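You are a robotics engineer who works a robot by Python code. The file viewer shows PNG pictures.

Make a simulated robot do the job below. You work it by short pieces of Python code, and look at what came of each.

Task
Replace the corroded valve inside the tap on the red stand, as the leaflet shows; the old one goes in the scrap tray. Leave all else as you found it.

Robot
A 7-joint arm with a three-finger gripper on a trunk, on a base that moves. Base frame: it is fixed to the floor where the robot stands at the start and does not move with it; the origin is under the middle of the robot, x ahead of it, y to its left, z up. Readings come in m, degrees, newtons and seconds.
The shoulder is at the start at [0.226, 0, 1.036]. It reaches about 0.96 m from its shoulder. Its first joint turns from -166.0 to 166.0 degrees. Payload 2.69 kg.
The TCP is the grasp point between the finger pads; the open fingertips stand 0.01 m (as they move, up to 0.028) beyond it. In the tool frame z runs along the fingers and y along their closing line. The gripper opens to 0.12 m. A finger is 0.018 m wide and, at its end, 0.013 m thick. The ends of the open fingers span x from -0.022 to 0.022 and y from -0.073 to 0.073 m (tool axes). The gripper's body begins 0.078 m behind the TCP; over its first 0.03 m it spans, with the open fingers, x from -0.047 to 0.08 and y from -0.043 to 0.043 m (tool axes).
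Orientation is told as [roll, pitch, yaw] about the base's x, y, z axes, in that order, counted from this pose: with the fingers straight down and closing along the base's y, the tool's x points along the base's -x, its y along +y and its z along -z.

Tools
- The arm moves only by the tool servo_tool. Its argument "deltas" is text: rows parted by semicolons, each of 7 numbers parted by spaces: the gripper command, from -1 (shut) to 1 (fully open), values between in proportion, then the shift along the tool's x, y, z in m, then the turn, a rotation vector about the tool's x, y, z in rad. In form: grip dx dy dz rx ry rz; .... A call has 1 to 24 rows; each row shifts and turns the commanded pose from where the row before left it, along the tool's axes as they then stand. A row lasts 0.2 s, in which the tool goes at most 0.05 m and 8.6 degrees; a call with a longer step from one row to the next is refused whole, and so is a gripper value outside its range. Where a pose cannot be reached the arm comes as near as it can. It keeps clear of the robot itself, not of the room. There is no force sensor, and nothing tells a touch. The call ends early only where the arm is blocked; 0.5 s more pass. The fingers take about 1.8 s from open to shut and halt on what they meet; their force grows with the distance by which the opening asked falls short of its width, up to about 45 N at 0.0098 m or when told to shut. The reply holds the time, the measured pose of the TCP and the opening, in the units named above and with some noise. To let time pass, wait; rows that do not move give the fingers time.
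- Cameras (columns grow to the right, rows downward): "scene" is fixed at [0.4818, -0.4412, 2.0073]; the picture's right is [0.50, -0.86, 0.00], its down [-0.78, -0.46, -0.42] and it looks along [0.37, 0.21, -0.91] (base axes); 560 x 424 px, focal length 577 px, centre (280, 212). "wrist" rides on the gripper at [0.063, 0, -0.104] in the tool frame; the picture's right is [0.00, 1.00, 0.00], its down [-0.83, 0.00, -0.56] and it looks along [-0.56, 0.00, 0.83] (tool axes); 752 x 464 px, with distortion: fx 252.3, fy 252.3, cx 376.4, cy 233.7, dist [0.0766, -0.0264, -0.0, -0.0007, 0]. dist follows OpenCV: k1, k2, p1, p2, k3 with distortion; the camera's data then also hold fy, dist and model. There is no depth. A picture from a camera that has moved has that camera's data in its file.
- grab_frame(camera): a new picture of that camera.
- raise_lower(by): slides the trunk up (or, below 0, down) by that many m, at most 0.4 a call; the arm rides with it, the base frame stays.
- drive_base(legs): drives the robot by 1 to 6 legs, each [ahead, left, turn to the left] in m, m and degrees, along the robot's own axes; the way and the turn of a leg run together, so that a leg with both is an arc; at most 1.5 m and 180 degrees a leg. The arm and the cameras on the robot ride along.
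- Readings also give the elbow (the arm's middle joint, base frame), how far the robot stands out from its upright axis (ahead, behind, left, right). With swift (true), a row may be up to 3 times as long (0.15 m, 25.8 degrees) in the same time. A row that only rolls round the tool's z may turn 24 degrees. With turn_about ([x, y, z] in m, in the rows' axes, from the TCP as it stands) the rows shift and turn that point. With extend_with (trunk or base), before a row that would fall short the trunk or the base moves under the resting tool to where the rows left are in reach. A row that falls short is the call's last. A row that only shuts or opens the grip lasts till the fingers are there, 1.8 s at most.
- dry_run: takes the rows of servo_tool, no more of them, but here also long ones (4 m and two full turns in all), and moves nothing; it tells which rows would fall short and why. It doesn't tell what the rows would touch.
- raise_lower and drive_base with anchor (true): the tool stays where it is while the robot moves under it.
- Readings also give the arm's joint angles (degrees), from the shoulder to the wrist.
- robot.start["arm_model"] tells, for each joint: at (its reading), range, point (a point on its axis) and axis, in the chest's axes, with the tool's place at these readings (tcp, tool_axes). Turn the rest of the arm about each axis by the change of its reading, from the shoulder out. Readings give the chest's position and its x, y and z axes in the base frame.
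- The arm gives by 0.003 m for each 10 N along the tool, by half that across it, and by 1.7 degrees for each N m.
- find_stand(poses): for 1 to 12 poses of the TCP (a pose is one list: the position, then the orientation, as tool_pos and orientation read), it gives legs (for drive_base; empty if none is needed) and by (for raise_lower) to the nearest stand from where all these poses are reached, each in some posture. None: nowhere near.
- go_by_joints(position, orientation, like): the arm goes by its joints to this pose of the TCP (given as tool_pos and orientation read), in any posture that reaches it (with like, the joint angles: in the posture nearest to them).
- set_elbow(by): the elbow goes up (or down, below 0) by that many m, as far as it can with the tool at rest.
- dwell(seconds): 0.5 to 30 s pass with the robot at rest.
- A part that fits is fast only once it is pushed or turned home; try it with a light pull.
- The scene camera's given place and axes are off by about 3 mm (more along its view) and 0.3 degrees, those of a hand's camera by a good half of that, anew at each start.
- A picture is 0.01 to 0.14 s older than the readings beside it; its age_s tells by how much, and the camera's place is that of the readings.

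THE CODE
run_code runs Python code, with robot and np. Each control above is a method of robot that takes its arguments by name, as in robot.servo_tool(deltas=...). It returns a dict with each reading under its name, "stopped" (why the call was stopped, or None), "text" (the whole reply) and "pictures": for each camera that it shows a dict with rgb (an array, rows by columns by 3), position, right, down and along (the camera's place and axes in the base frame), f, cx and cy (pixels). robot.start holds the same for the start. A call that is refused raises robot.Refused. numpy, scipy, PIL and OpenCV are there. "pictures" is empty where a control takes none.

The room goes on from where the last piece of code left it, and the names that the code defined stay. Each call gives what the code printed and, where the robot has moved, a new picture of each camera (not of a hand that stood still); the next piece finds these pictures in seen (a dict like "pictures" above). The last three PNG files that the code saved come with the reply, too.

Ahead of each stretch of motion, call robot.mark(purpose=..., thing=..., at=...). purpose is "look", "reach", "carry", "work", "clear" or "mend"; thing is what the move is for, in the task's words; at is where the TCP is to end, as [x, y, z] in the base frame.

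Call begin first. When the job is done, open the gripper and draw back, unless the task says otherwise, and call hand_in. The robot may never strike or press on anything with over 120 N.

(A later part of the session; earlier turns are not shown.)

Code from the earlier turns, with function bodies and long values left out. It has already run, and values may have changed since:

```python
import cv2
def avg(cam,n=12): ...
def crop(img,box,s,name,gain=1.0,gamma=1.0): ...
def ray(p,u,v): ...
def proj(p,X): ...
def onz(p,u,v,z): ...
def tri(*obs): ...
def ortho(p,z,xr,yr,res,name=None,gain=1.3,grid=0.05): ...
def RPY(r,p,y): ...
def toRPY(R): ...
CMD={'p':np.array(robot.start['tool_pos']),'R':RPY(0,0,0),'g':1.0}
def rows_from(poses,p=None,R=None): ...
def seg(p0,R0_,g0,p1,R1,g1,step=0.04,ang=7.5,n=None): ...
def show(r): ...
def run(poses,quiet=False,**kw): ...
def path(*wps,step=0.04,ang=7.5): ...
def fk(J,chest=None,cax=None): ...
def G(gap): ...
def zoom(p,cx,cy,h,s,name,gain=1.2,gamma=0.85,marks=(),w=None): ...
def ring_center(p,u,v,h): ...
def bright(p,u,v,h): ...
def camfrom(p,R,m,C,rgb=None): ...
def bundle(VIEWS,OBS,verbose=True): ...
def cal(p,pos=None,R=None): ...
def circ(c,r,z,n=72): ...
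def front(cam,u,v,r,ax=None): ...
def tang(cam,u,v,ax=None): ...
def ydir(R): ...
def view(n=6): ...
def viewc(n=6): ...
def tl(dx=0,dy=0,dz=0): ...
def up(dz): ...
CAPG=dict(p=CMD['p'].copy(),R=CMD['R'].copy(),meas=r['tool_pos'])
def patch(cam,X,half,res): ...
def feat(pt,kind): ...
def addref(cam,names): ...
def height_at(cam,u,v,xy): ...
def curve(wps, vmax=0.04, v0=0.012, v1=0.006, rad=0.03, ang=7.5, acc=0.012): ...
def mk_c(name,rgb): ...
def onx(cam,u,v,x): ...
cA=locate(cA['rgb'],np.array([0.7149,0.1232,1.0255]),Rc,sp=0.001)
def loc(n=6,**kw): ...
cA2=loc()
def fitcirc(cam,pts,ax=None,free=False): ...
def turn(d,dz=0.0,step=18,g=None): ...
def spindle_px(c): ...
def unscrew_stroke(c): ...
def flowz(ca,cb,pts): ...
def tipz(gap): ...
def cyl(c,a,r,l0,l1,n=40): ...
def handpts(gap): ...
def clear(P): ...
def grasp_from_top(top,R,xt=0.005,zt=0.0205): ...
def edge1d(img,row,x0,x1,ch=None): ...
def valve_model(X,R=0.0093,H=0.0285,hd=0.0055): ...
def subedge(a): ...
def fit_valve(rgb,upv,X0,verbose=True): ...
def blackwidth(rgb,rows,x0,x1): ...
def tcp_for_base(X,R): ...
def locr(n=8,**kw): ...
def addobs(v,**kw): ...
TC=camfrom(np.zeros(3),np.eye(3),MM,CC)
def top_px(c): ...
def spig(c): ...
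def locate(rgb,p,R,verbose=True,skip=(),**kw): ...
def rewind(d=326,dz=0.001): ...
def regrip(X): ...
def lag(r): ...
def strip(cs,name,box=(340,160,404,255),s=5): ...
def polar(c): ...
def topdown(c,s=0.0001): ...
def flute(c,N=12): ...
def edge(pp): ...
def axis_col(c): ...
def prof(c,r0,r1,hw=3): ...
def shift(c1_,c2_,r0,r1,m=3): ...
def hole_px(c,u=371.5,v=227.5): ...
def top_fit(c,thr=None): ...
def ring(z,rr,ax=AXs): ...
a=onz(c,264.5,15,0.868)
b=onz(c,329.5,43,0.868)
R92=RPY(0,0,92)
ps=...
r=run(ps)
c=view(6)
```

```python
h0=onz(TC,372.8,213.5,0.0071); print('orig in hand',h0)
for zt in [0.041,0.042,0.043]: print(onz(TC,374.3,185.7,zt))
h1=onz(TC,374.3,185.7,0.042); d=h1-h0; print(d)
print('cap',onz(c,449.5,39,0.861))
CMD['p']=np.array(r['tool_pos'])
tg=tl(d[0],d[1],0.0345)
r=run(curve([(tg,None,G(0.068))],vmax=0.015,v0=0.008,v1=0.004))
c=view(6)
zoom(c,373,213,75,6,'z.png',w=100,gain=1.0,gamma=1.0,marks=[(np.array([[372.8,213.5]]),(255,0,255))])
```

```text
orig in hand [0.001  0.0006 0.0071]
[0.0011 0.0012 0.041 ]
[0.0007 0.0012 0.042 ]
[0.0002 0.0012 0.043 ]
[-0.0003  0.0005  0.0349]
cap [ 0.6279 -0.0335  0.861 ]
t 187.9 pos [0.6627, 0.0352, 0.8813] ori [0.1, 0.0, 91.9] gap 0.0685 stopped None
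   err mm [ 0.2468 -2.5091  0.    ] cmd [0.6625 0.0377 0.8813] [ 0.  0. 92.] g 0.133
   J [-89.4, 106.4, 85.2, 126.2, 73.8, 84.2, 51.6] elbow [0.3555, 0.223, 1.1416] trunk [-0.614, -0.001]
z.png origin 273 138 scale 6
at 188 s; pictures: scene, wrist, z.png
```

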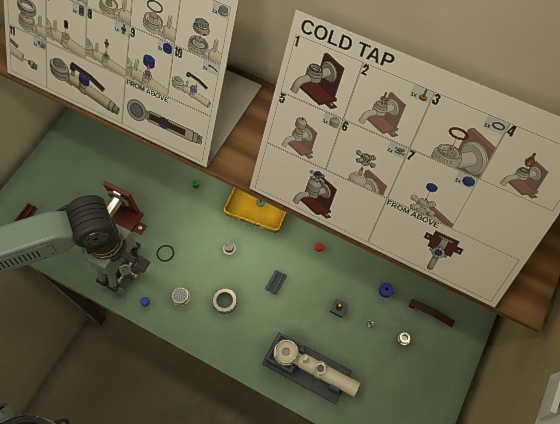

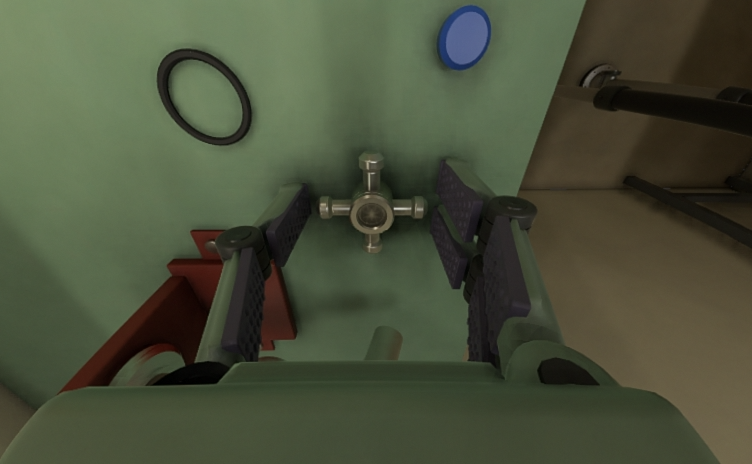

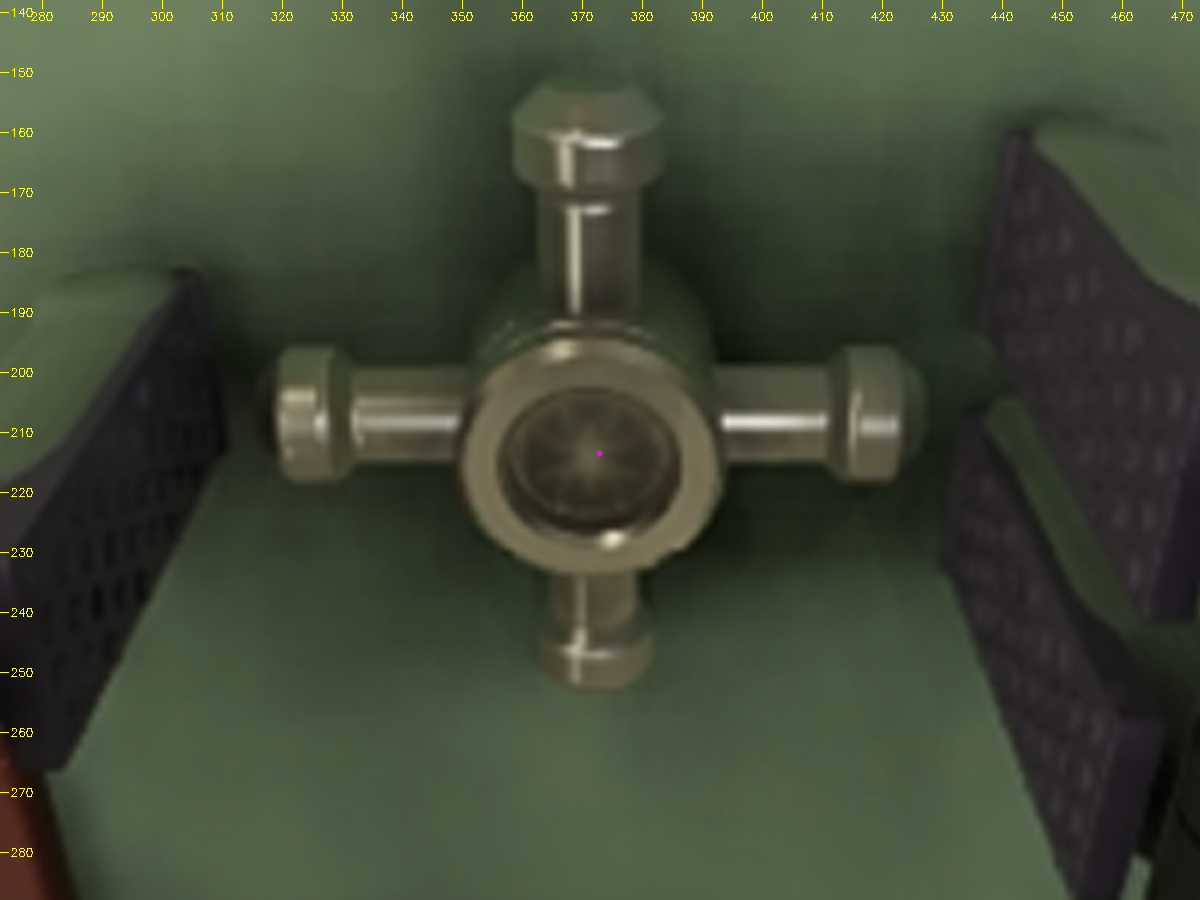

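```python
r=run(path((tl(0,-0.0003,0),None,G(0.060),{'n':1}),(None,None,G(0.044),{'n':1})))
c=view(6); cH1=c
zoom(c,373,213,75,6,'z.png',w=100,gain=1.0,gamma=1.0,marks=[(np.array([[372.8,213.5]]),(255,0,255))])
```

```text
t 189.1 pos [0.6634, 0.036, 0.8803] ori [0.1, 0.0, 91.9] gap 0.0566 stopped None
   err mm [ 0.647  -1.7196 -1.    ] cmd [0.6628 0.0377 0.8813] [ 0.  0. 92.] g -0.267
   J [-89.4, 106.3, 85.2, 126.0, 73.9, 84.2, 51.7] elbow [0.3536, 0.2225, 1.1414] trunk [-0.614, -0.001]
z.png origin 273 138 scale 6
at 189 s; pictures: scene, wrist, z.png
```

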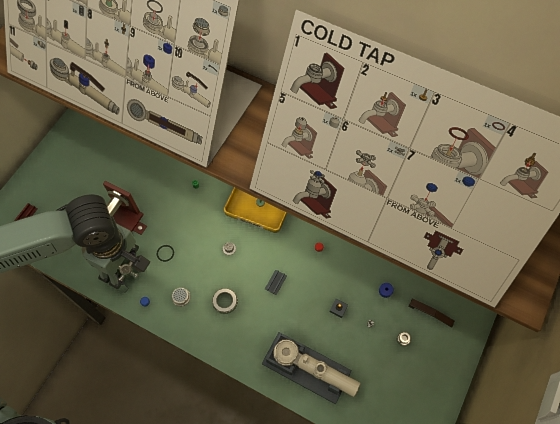

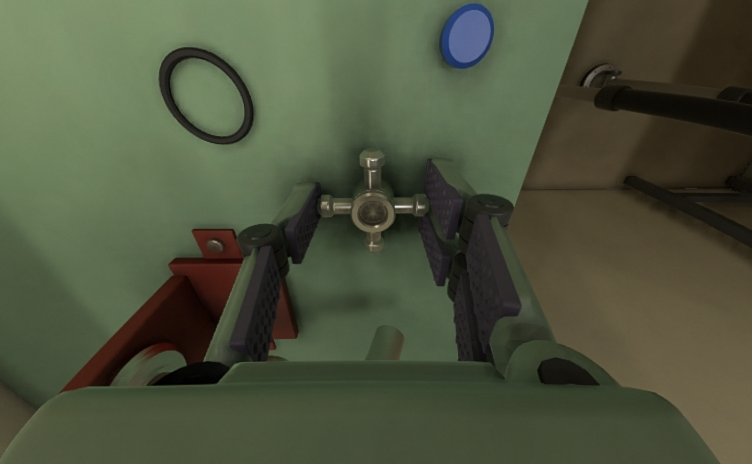

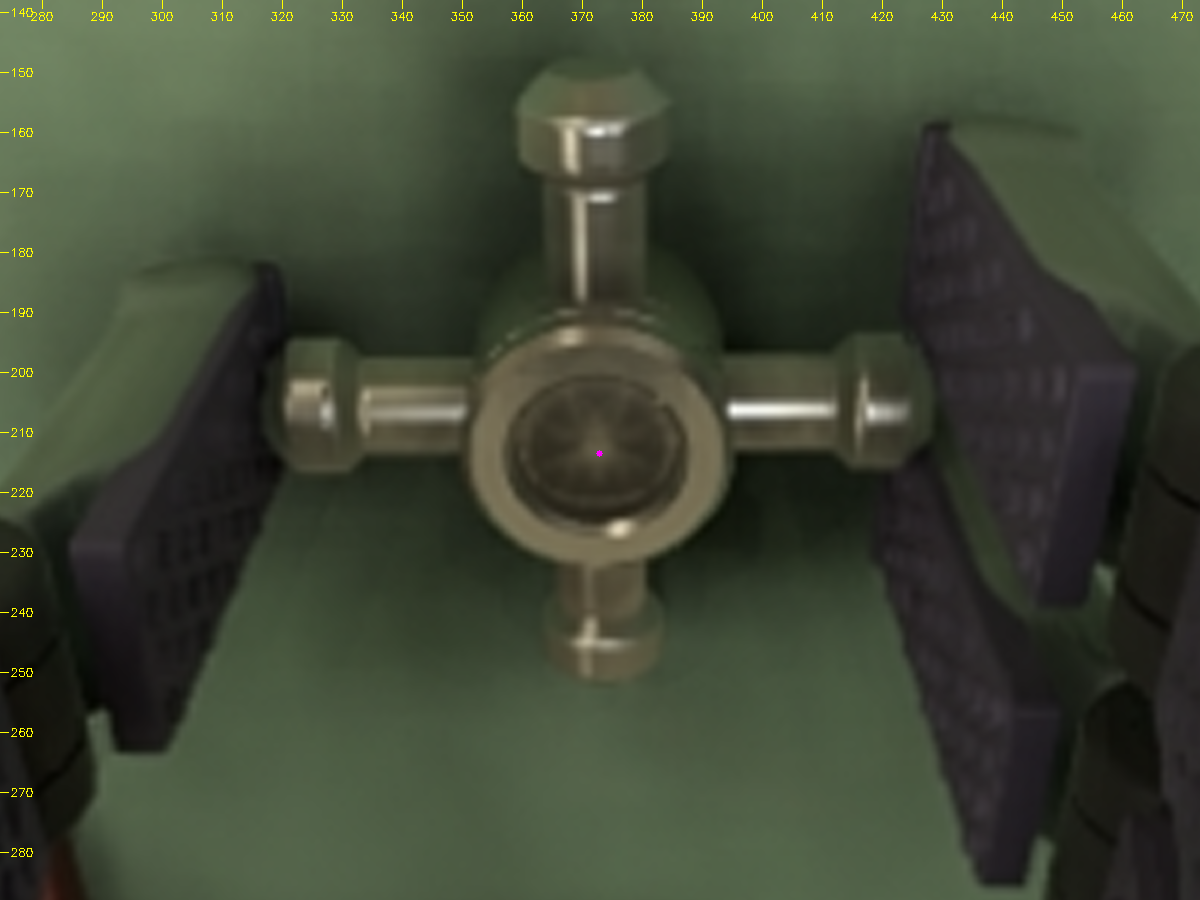

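```python
robot.mark(purpose='carry',thing='cross handle of the tap',at=[0.7166,0.125,1.003])
CMD['p']=np.array([0.6632,0.0362,0.8808])
ps=curve([((0.6632,0.0362,0.95),None,None),((0.680,0.065,1.042),None,None),((0.7166,0.1250,1.042),None,None),((0.7166,0.1250,1.025),None,None)],vmax=0.035,rad=0.035)
for p_,R_,g_ in ps: print(p_)
r=run(ps)
L=locr(8); print(L['tp'],toRPY(L['tR']))
zoom(L,373,200,60,7,'z.png',w=90,gain=1.0,gamma=1.0,marks=[(np.array([[372.8,213.5]]),(255,0,255)),(proj(L,ring(0.9875,0.0036)),(255,0,255)),(proj(L,ring(0.970,0.0112)),(0,255,255))])
```

```text
[0.6632 0.0362 0.8945]
[0.6632 0.0362 0.9194]
[0.665  0.0392 0.9524]
[0.6696 0.0471 0.9848]
[0.6756 0.0574 1.0164]
[0.6877 0.0775 1.0385]
[0.7017 0.1006 1.042 ]
[0.7126 0.1184 1.042 ]
[0.7166 0.125  1.0324]
[0.7166 0.125  1.025 ]
t 191.5 pos [0.7167, 0.1266, 1.0246] ori [0.1, 0.0, 91.9] gap 0.0562 stopped None
   err mm [ 0.1  1.6 -0.4] cmd [0.7166 0.125  1.025 ] [ 0.  0. 92.] g -0.267
   J [-85.2, 110.0, 73.1, 98.7, 67.0, 102.7, 69.0] elbow [0.3775, 0.2121, 1.1671] trunk [-0.614, -0.001]
loc [0.7163 0.1263 1.0247] [ 0.21 -0.02 91.89] d mm [-0.4 -0.3  0.1] [('ear', 1.0, 0.0), ('baseFR', 1.0, 0.1), ('baseBR', 1.0, 0.1), ('topR', 1.0, 0.0)]
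[0.7163 0.1263 1.0247] [ 0.2088 -0.0202 91.8858]
z.png origin 283 140 scale 7
at 192 s; pictures: scene, wrist, z.png
```

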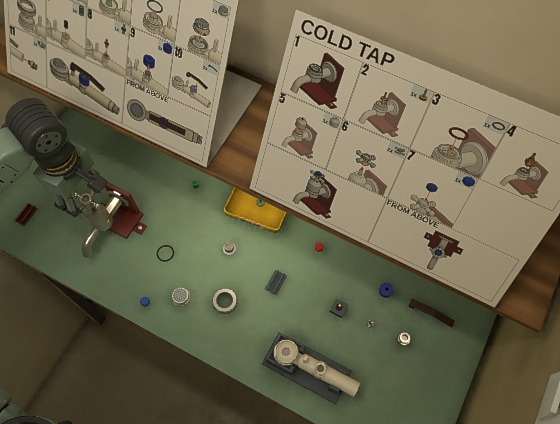

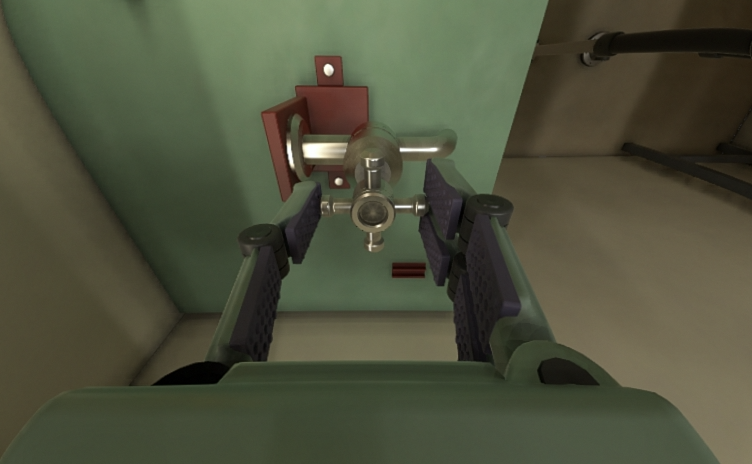

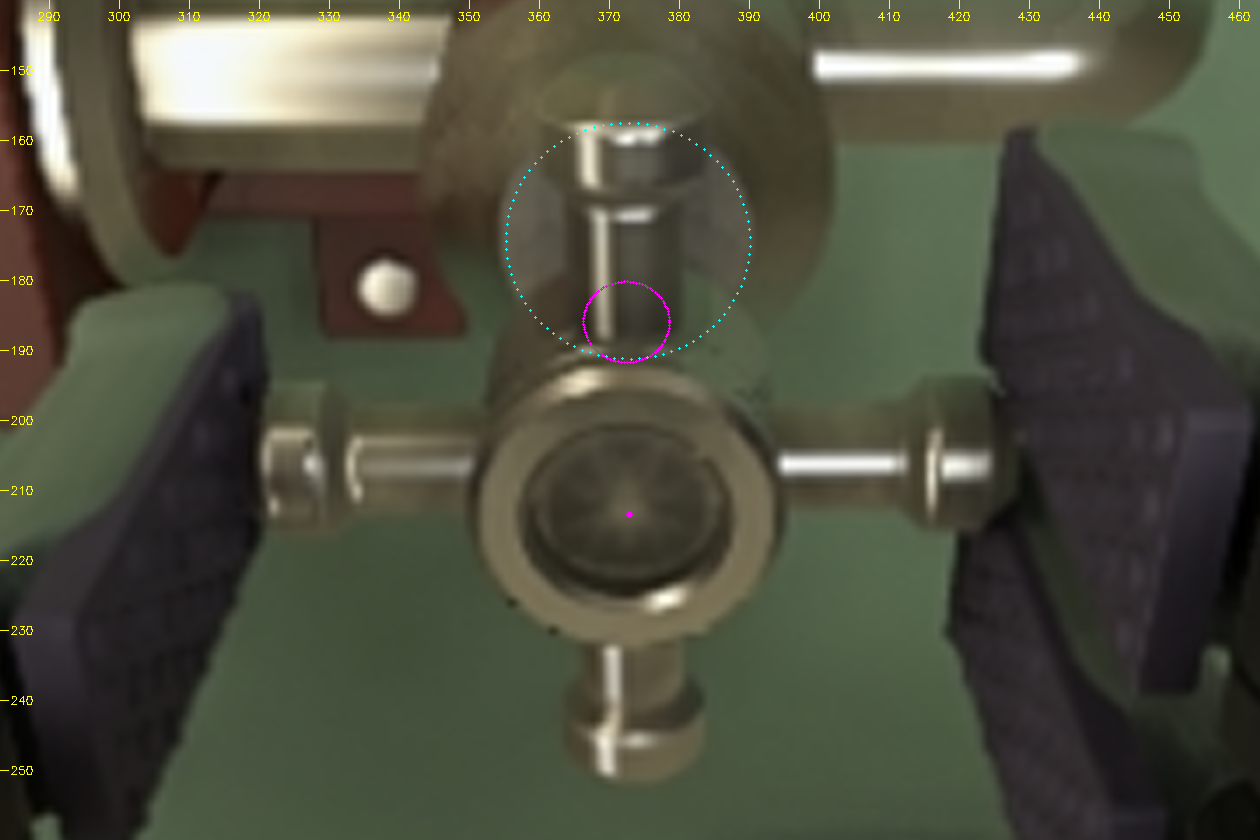

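```python
print(cA2['tp'],toRPY(cA2['tR']))
A2=locate(cA2['rgb'],cA2['tp'],cA2['tR']); print(A2['tp'],toRPY(A2['tR']))
print('hub top orig',onz(A2,372.8,213.5,0.9955))
# in-hand shift between original and now: match hub, left knob, right knob, near knob, far knob
def shift(a,b,box,rng=5):
    x0,y0,x1,y1=box; s=8
    A=cv2.resize(a['rgb'][y0:y1,x0:x1].astype(np.float32).mean(2),None,fx=s,fy=s,interpolation=cv2.INTER_CUBIC)
    B=cv2.resize(b['rgb'][y0-rng:y1+rng,x0-rng:x1+rng].astype(np.float32).mean(2),None,fx=s,fy=s,interpolation=cv2.INTER_CUBIC)
    m=cv2.matchTemplate(B,A,cv2.TM_CCOEFF_NORMED); j,i=np.unravel_index(m.argmax(),m.shape); return np.array([i/s-rng,j/s-rng]),round(float(m.max()),2)
for n,box in dict(hub=(352,194,394,234),Lk=(322,196,350,218),Rk=(396,196,426,218),near=(363,155,383,190),far=(362,235,385,255)).items():
    print(n,shift(cA2,L,box),shift(cA2,cH1,box))
zoom(A2,373,200,60,7,'z.png',w=90,gain=1.0,gamma=1.0,marks=[(np.array([[372.8,213.5]]),(255,0,255)),(proj(A2,ring(0.9955,0.0112)),(0,255,255)),(proj(A2,ring(0.9715,0.0112)),(255,255,0))])
```

```text
[0.7161 0.1226 1.0026] [ 0.0753 -0.0089 91.8137]
loc [0.7162 0.123  1.0025] [ 0.1  -0.03 91.74] d mm [ 0.1  0.4 -0.1] [('ear', 1.0, 0.1), ('baseFR', 1.0, 0.2), ('baseBR', 1.0, 0.1), ('topR', 1.0, 0.0)]
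[0.7162 0.123  1.0025] [ 0.1019 -0.0259 91.738 ]
hub top orig [0.7156 0.1219 0.9955]
hub (array([ 0.125, -1.625]), 0.97) (array([ 0.   , -1.625]), 0.82)
Lk (array([ 0.375, -1.25 ]), 0.9) (array([ 0.5, -1. ]), 0.88)
Rk (array([-0.5 , -1.25]), 0.97) (array([-0.375, -1.25 ]), 0.86)
near (array([-0.375, -1.125]), 0.97) (array([ 0.375, -1.   ]), 0.92)
far (array([ 0. , -1.5]), 0.99) (array([ 0.875, -2.   ]), 0.77)
z.png origin 283 140 scale 7
at 192 s; pictures: z.png
```

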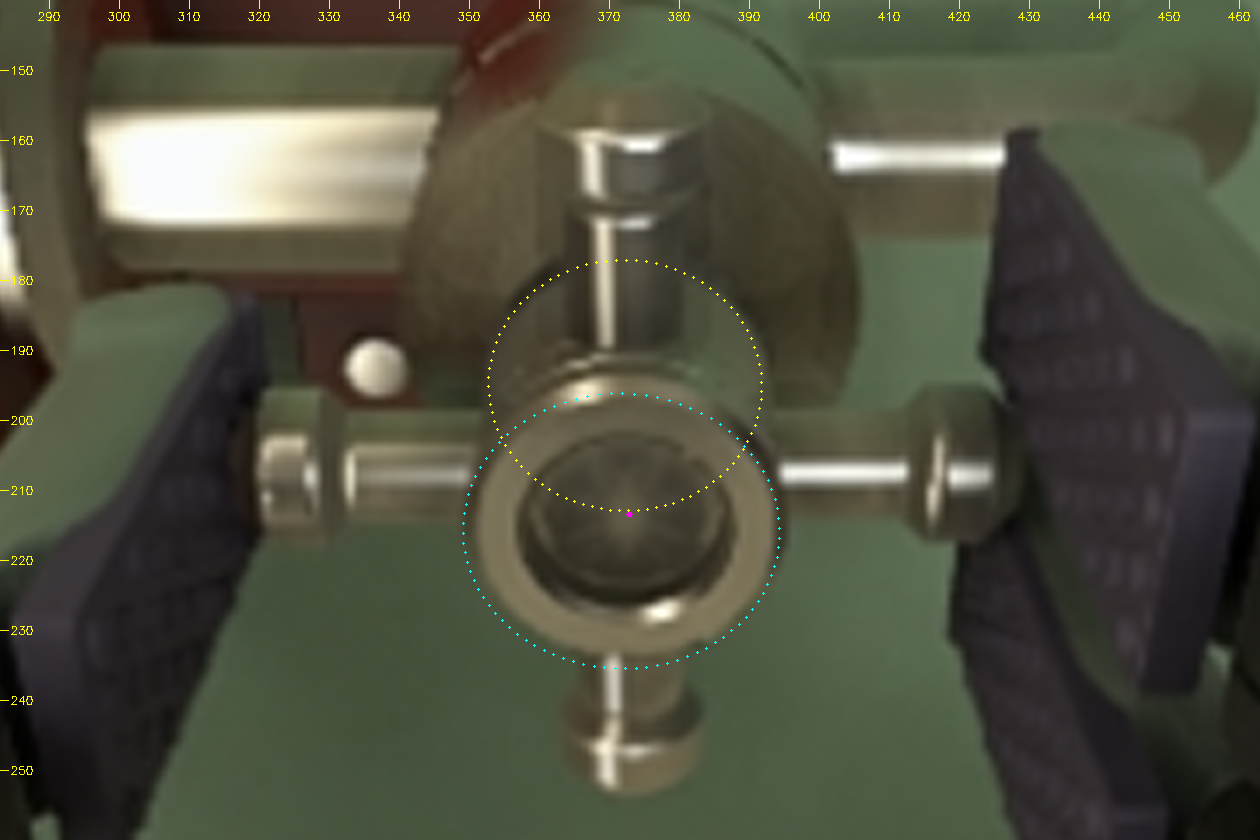

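```python
L0=L
CMD['p']=L['tp'].copy()
r=run(path(((0.7162,0.1232,1.0215),None,None,{'n':2})))
L=locr(8); print(L['tp'],toRPY(L['tR']))
def marks_for(C):
    return [(proj(C,ring(0.953,0.020)),(255,0,255)),(proj(C,ring(0.933,0.020)),(255,0,0)),(proj(C,ring(0.970,0.0112)),(0,255,255))]
zoom(L,373,165,42,10,'z.png',w=55,gain=1.4,gamma=0.9,marks=marks_for(L))
zoom(A2,373,175,42,10,'z2.png',w=55,gain=1.4,gamma=0.9,marks=marks_for(A2))
```

```text
t 192.2 pos [0.7163, 0.1225, 1.0208] ori [0.2, -0.1, 91.9] gap 0.0562 stopped None
   err mm [ 0.1 -0.7 -0.7] cmd [0.7162 0.1232 1.0215] [ 0.  0. 92.] g -0.267
   J [-85.0, 109.8, 73.3, 99.6, 67.1, 102.2, 68.2] elbow [0.3787, 0.2116, 1.1675] trunk [-0.614, -0.001]
loc [0.7167 0.1216 1.0211] [ 0.19  0.01 91.92] d mm [ 0.4 -0.9  0.3] [('ear', 1.0, 0.2), ('baseFR', 1.0, 0.0), ('baseBR', 1.0, 0.1), ('topR', 1.0, 0.0)]
[0.7167 0.1216 1.0211] [ 0.1865  0.0145 91.9182]
z.png origin 318 123 scale 10
z2.png origin 318 133 scale 10
at 192 s; pictures: scene, wrist, z.png, z2.png
```

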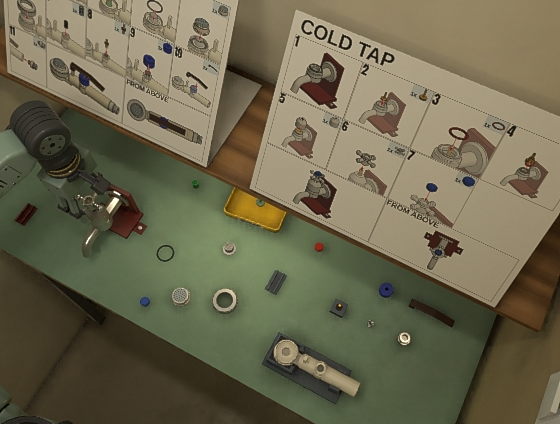

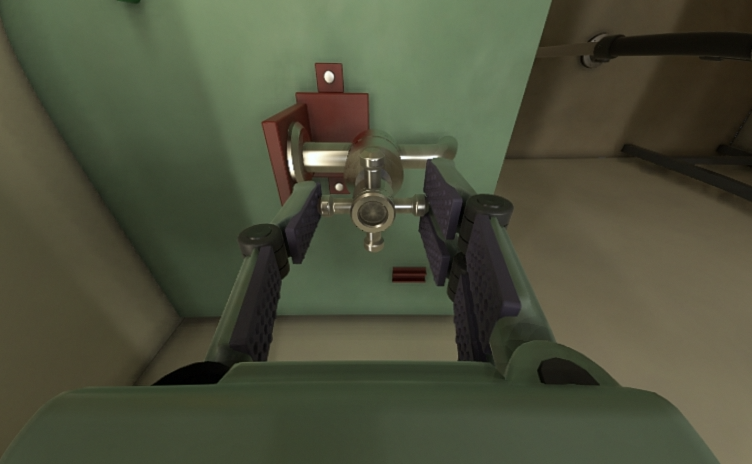

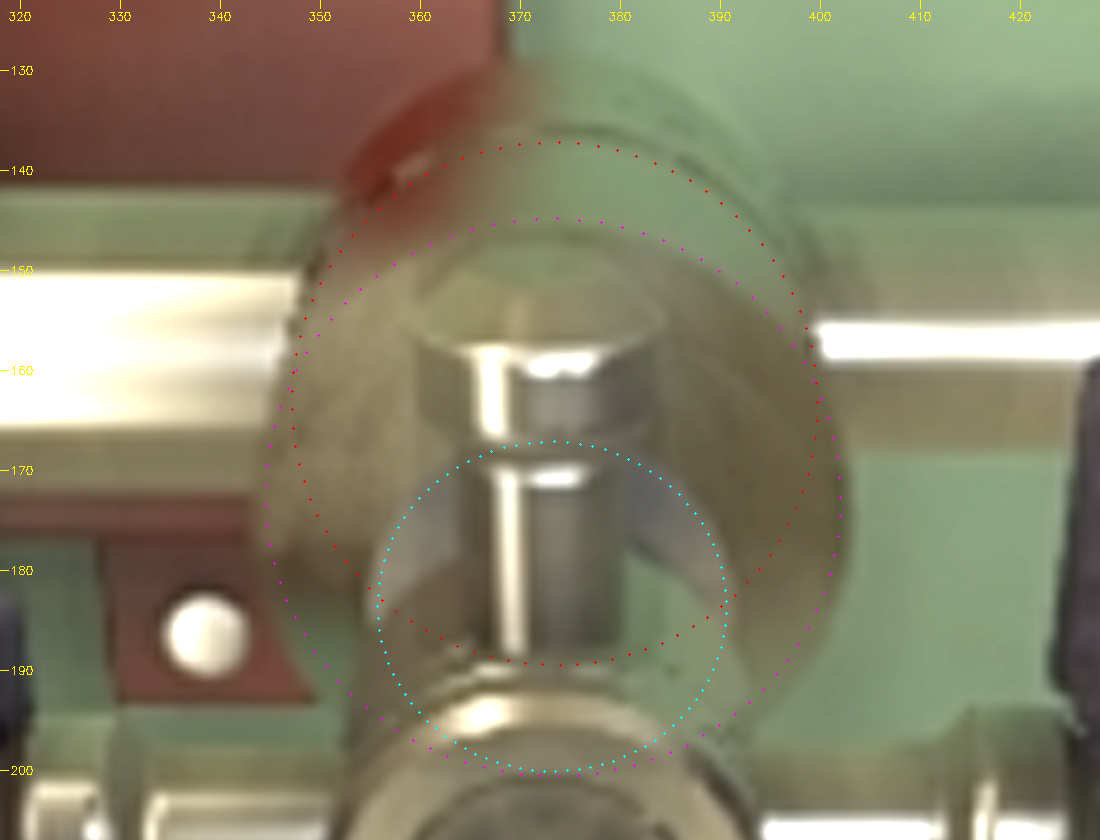

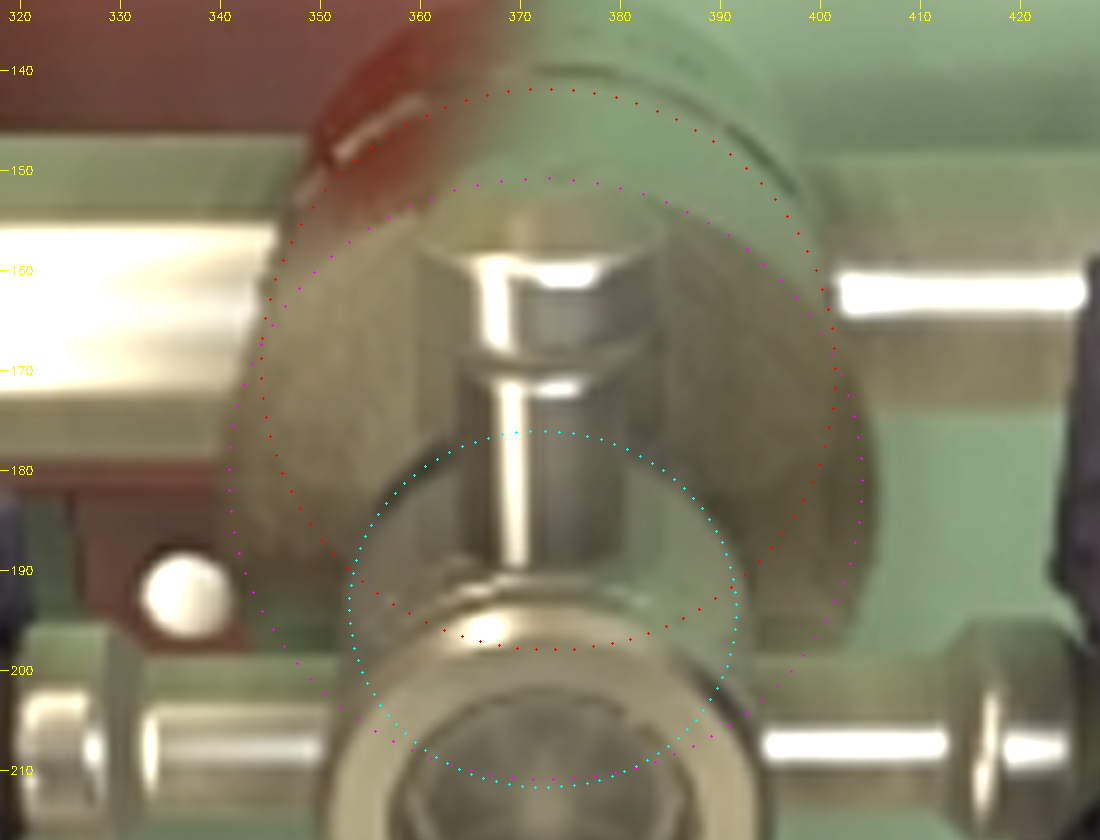

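```python
CMD['p']=L['tp'].copy()
r=run(path(((0.7163,0.1228,1.0198),None,None,{'n':1})))
L=locr(8); print(L['tp'],toRPY(L['tR']))
for n,box in dict(hub=(352,194,394,234),near=(363,155,383,190),far=(362,235,385,255)).items():
    print(n,shift(L0,L,box))
```

```text
t 192.7 pos [0.7166, 0.1236, 1.0196] ori [0.1, 0.0, 91.9] gap 0.0562 stopped None
   err mm [ 0.3  0.8 -0.2] cmd [0.7163 0.1228 1.0198] [ 0.  0. 92.] g -0.267
   J [-85.2, 109.6, 73.4, 99.6, 67.2, 102.2, 68.4] elbow [0.3746, 0.2087, 1.1671] trunk [-0.614, -0.001]
loc [0.7157 0.1234 1.02  ] [ 0.19  0.05 91.91] d mm [-0.9 -0.2  0.4] [('ear', 1.0, 0.2), ('baseFR', 1.0, 0.1), ('baseBR', 1.0, 0.1), ('topR', 1.0, 0.0)]
[0.7157 0.1234 1.02  ] [ 0.1866  0.0513 91.9123]
hub (array([0., 0.]), 1.0)
near (array([0.125, 0.   ]), 1.0)
far (array([0.125, 0.   ]), 1.0)
at 193 s; pictures: scene, wrist
```

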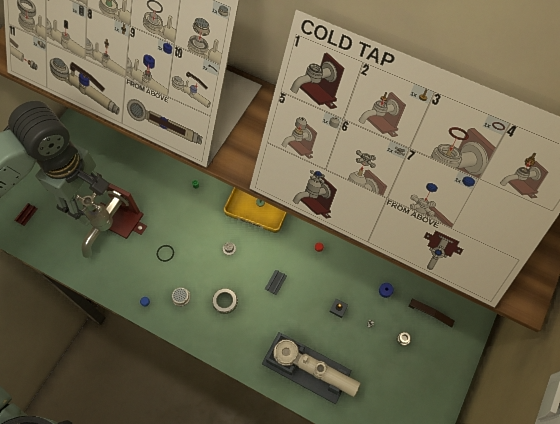

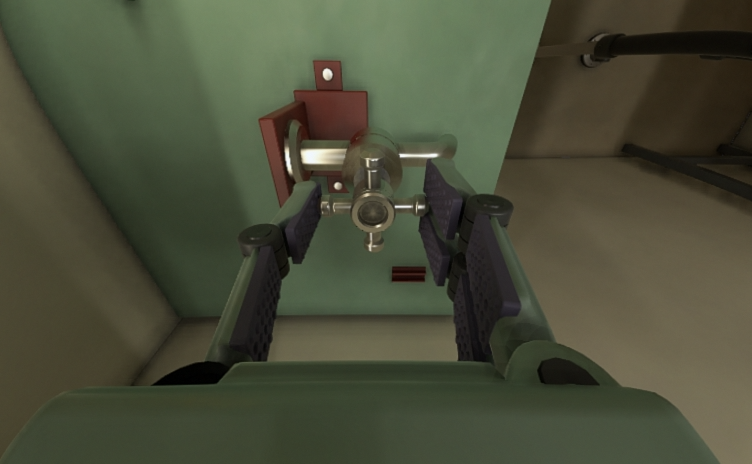

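```python
CMD['p']=L['tp'].copy()
r=run(path(((0.7160,0.1232,1.0175),None,None,{'n':1}),((0.7160,0.1232,1.011),None,None,{'n':2})))
L=locr(8); print(L['tp'],toRPY(L['tR']))
def inhand(a,b):
    for n,box in dict(hub=(352,194,394,234),Lk=(322,196,350,218),Rk=(396,196,426,218),near=(363,155,383,190),far=(362,235,385,255)).items():
        print(n,shift(a,b,box),end=' ')
    print()
inhand(L0,L)
```

```text
t 193.6 pos [0.7166, 0.1238, 1.011] ori [0.2, 0.0, 91.9] gap 0.0562 stopped None
   err mm [0.6 0.6 0. ] cmd [0.716  0.1232 1.011 ] [ 0.  0. 92.] g -0.267
   J [-85.3, 108.9, 74.1, 100.4, 67.9, 101.5, 68.2] elbow [0.376, 0.2129, 1.1614] trunk [-0.614, -0.001]
loc [0.7164 0.1236 1.0106] [ 0.19  0.02 91.91] d mm [-0.2 -0.2 -0.4] [('ear', 1.0, 0.1), ('baseFR', 1.0, 0.0), ('baseBR', 1.0, 0.0), ('topR', 1.0, 0.0)]
[0.7164 0.1236 1.0106] [ 0.1892  0.0161 91.9072]
hub (array([0., 0.]), 0.99) Lk (array([0.125, 0.   ]), 0.98) Rk (array([0., 0.]), 1.0) near (array([0.25, 0.  ]), 0.99) far (array([0.25, 0.  ]), 0.99)
at 194 s; pictures: scene, wrist
```

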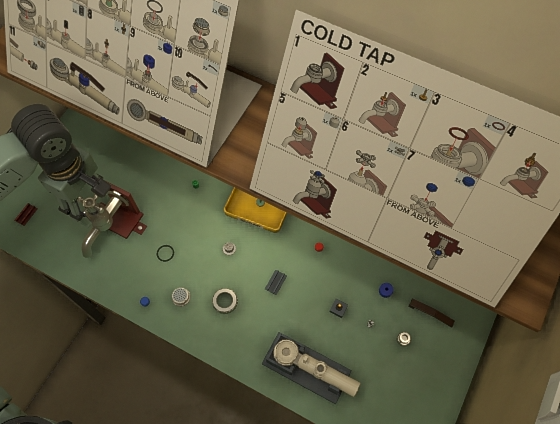

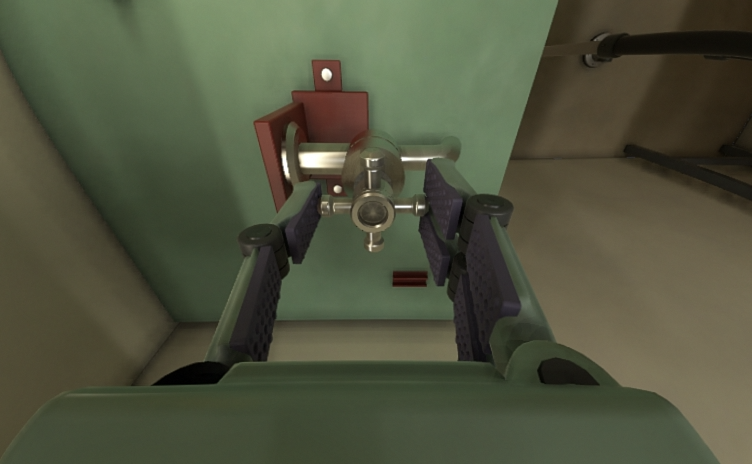

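```python
robot.mark(purpose='work',thing='cross handle of the tap',at=[0.7162,0.123,1.003])
CMD['p']=L['tp'].copy()
r=run(path(((0.7163,0.1233,1.003),None,None,{'n':2}),((0.7163,0.1233,0.9950),None,None,{'n':3}),(None,None,None,{'n':1})))
L=locr(8); print(L['tp'],toRPY(L['tR']))
inhand(L0,L); inhand(A2,L)
zoom(L,373,190,60,7,'z.png',w=90,gain=1.2,gamma=0.9,marks=[(np.array([[372.8,213.5]]),(255,0,255))])
zoom(A2,373,190,60,7,'z2.png',w=90,gain=1.2,gamma=0.9,marks=[(np.array([[372.8,213.5]]),(255,0,255))])
```

```text
t 194.9 pos [0.7162, 0.1233, 1.0033] ori [-0.3, 0.1, 91.9] gap 0.0562 stopped None
   err mm [-0.1  0.   8.3] cmd [0.7163 0.1233 0.995 ] [ 0.  0. 92.] g -0.267
   J [-85.5, 108.3, 74.6, 101.1, 68.7, 100.6, 68.0] elbow [0.3748, 0.2146, 1.1558] trunk [-0.614, -0.001]
loc [0.7164 0.1232 1.0036] [-0.21  0.01 91.91] d mm [ 0.2 -0.1  0.3] [('ear', 1.0, 0.1), ('baseFR', 1.0, 0.0), ('baseBR', 1.0, 0.2), ('topR', 1.0, 0.1)]
[0.7164 0.1232 1.0036] [-0.2101  0.0145 91.9082]
hub (array([0.   , 0.125]), 0.98) Lk (array([0.125, 0.125]), 0.96) Rk (array([0.125, 0.   ]), 0.99) near (array([0.375, 0.125]), 0.98) far (array([ 0.25 , -0.125]), 0.99) 
hub (array([ 0.125, -1.375]), 0.98) Lk (array([ 0.5  , -1.125]), 0.96) Rk (array([-0.375, -1.25 ]), 0.98) near (array([ 0., -1.]), 0.99) far (array([ 0.25 , -1.625]), 0.99) 
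z.png origin 283 130 scale 7
z2.png origin 283 130 scale 7
at 195 s; pictures: scene, wrist, z.png, z2.png
```

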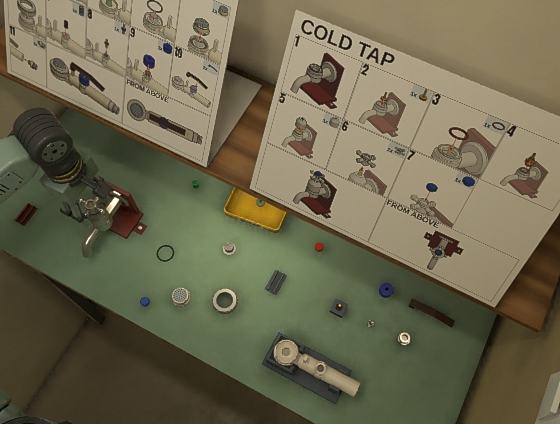

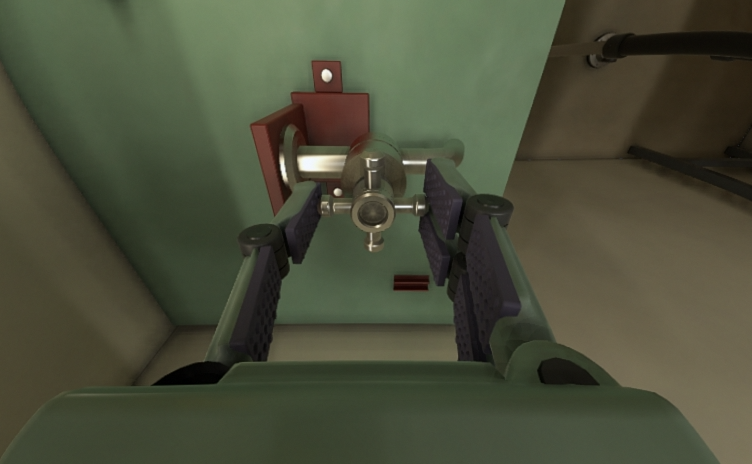

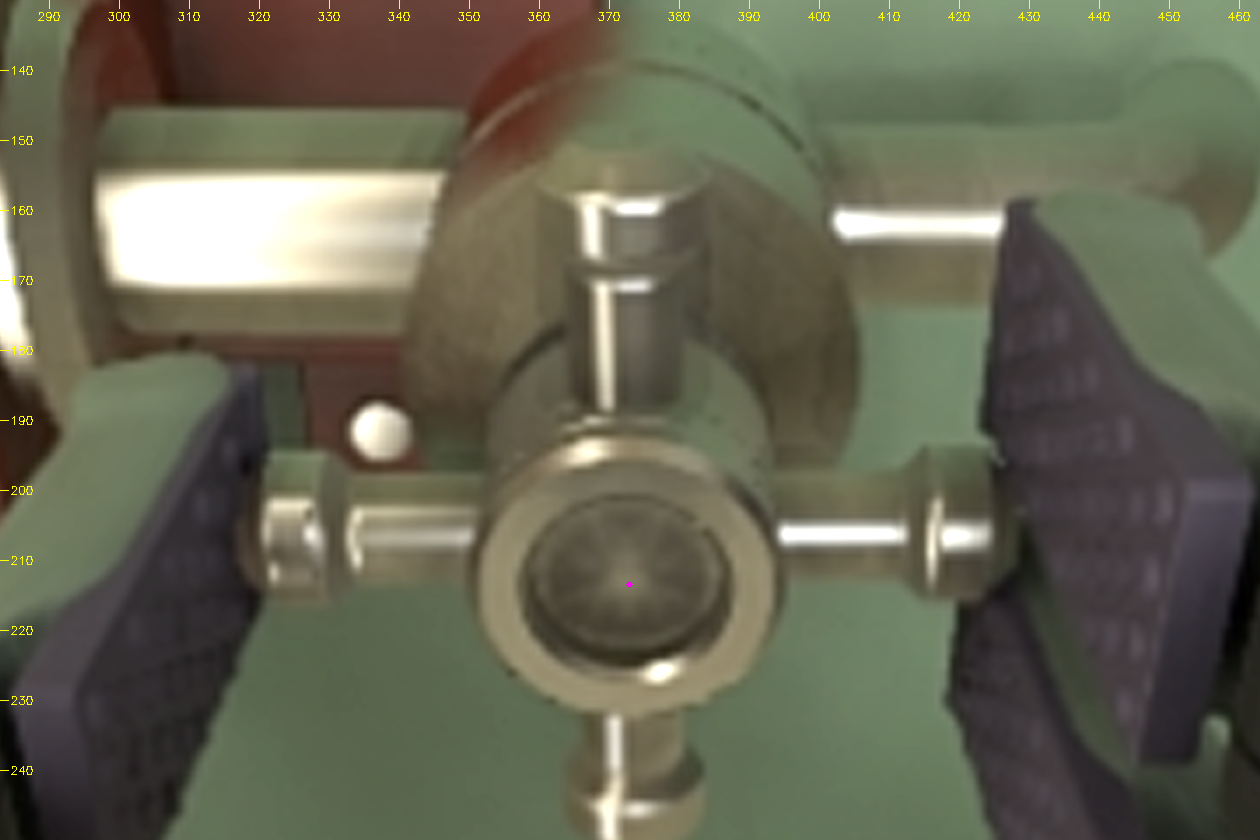

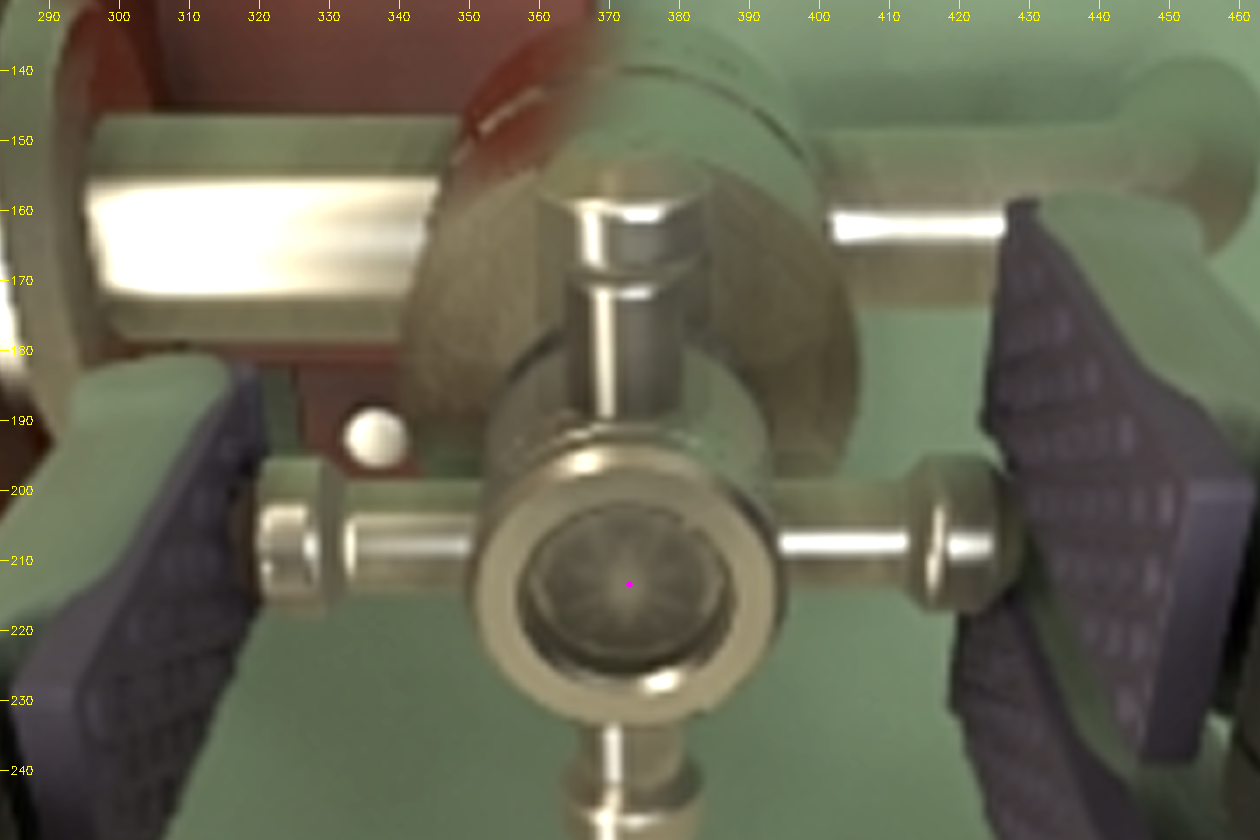

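```python
r=run(path(((0.7163,0.1233,1.0070),None,None,{'n':3})))
L=locr(8); print(L['tp'],toRPY(L['tR']))
inhand(L0,L)
```

```text
t 195.9 pos [0.7164, 0.1233, 1.0033] ori [0.0, 0.1, 91.9] gap 0.0562 stopped None
   err mm [ 0.1  0.  -3.7] cmd [0.7163 0.1233 1.007 ] [ 0.  0. 92.] g -0.267
   J [-85.5, 108.4, 74.4, 101.1, 68.4, 100.9, 67.9] elbow [0.3738, 0.2129, 1.1612] trunk [-0.614, -0.001]
loc [0.7167 0.1233 1.0035] [ 0.04  0.06 91.91] d mm [0.3 0.  0.2] [('ear', 1.0, 0.1), ('baseFR', 1.0, 0.1), ('baseBR', 1.0, 0.1), ('topR', 1.0, 0.0)]
[0.7167 0.1233 1.0035] [ 0.0382  0.0586 91.9139]
hub (array([0.   , 0.125]), 0.98) Lk (array([0.125, 0.125]), 0.95) Rk (array([0.125, 0.   ]), 0.99) near (array([0.375, 0.125]), 0.98) far (array([ 0.25 , -0.125]), 0.99)
at 196 s; pictures: scene, wrist
```

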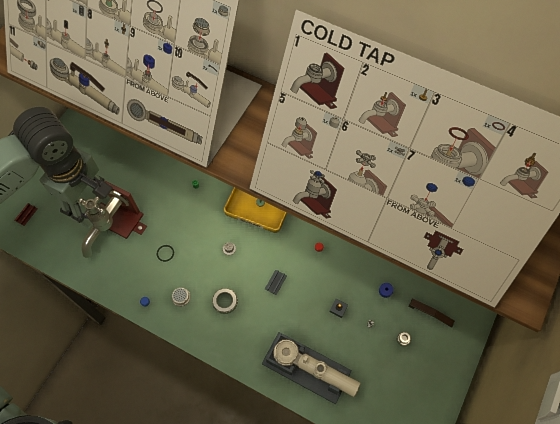

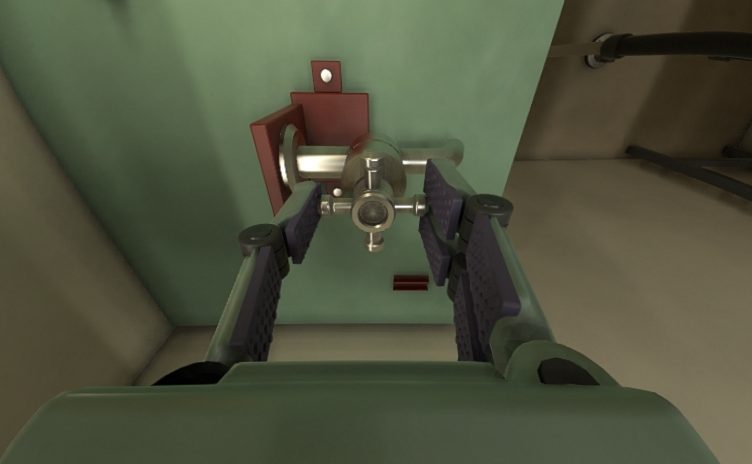

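```python
robot.mark(purpose='clear',thing='cross handle of the tap',at=[0.716,0.123,1.04])
R47=RPY(0,0,47)
ps=path((up(-0.002),None,G(0.060),{'n':1}),(None,None,G(0.068),{'n':1}))
r=run(ps,quiet=True); print(r['tool_pos'],r['finger_gap'])
robot.mark(purpose='reach',thing='blue cap of the tap',at=[0.628,-0.034,0.883])
ps=curve([((0.7163,0.1233,1.03),None,G(0.068)),((0.700,0.095,1.055),RPY(0,0,88),G(0.064)),((0.6285,-0.034,1.0),RPY(0,0,58),G(0.040)),((0.6285,-0.034,0.912),R47,G(0.030))],vmax=0.035,rad=0.03)
for p_,R_,g_ in ps: print(p_,toRPY(R_)[2].round(1),round((g_+1)*0.06,3))
r=run(ps)
c=view(6)
zoom(c,374,185,45,9,'z.png',w=65,gain=1.0,gamma=1.0)
zoom(cA,374,200,45,9,'z2.png',w=65,gain=1.0,gamma=1.0)
print(CAPG if not isinstance(CAPG,dict) else {k:(v if k not in ('rgb','img','c') and not isinstance(v,dict) else '..') for k,v in CAPG.items()})
```

```text
[0.7172, 0.1239, 1.0055] 0.0686
[0.7163 0.1233 1.0187] 92.0 0.068
[0.7103 0.1129 1.0392] 90.5 0.067
[0.6961 0.0878 1.0503] 87.3 0.063
[0.6824 0.0632 1.0414] 80.6 0.058
[0.6671 0.0356 1.0297] 74.2 0.053
[0.6518 0.0081 1.0179] 67.8 0.048
[ 0.6371 -0.0186  1.0053] 61.1 0.043
[ 0.6291 -0.033   0.9814] 55.7 0.038
[ 0.6285 -0.034   0.9542] 52.3 0.035
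[ 0.6285 -0.034   0.9335] 49.7 0.032
[ 0.6285 -0.034   0.9194] 47.9 0.031
[ 0.6285 -0.034   0.912 ] 47.0 0.03
t 199.4 pos [0.6282, -0.033, 0.9121] ori [0.2, 0.2, 47.2] gap 0.0298 stopped None
   err mm [-0.3  1.   0.1] cmd [ 0.6285 -0.034   0.912 ] [ 0.  0. 47.] g -0.5
   J [-84.5, 98.9, 73.4, 134.6, 71.8, 95.4, 80.6] elbow [0.3849, 0.2294, 1.1039] trunk [-0.614, -0.001]
z.png origin 309 140 scale 9
z2.png origin 309 155 scale 9
{'p': array([0.7156, 0.1237, 1.0248]), 'R': array([[-0.682 , -0.7314, -0.    ],
       [-0.7314,  0.682 , -0.    ],
       [ 0.    , -0.    , -1.    ]]), 'meas': [0.7149, 0.1232, 1.0255], 'act': array([0.7156, 0.1222, 1.0249]), 'img': '..'}
at 199 s; pictures: scene, wrist, z.png, z2.png
```

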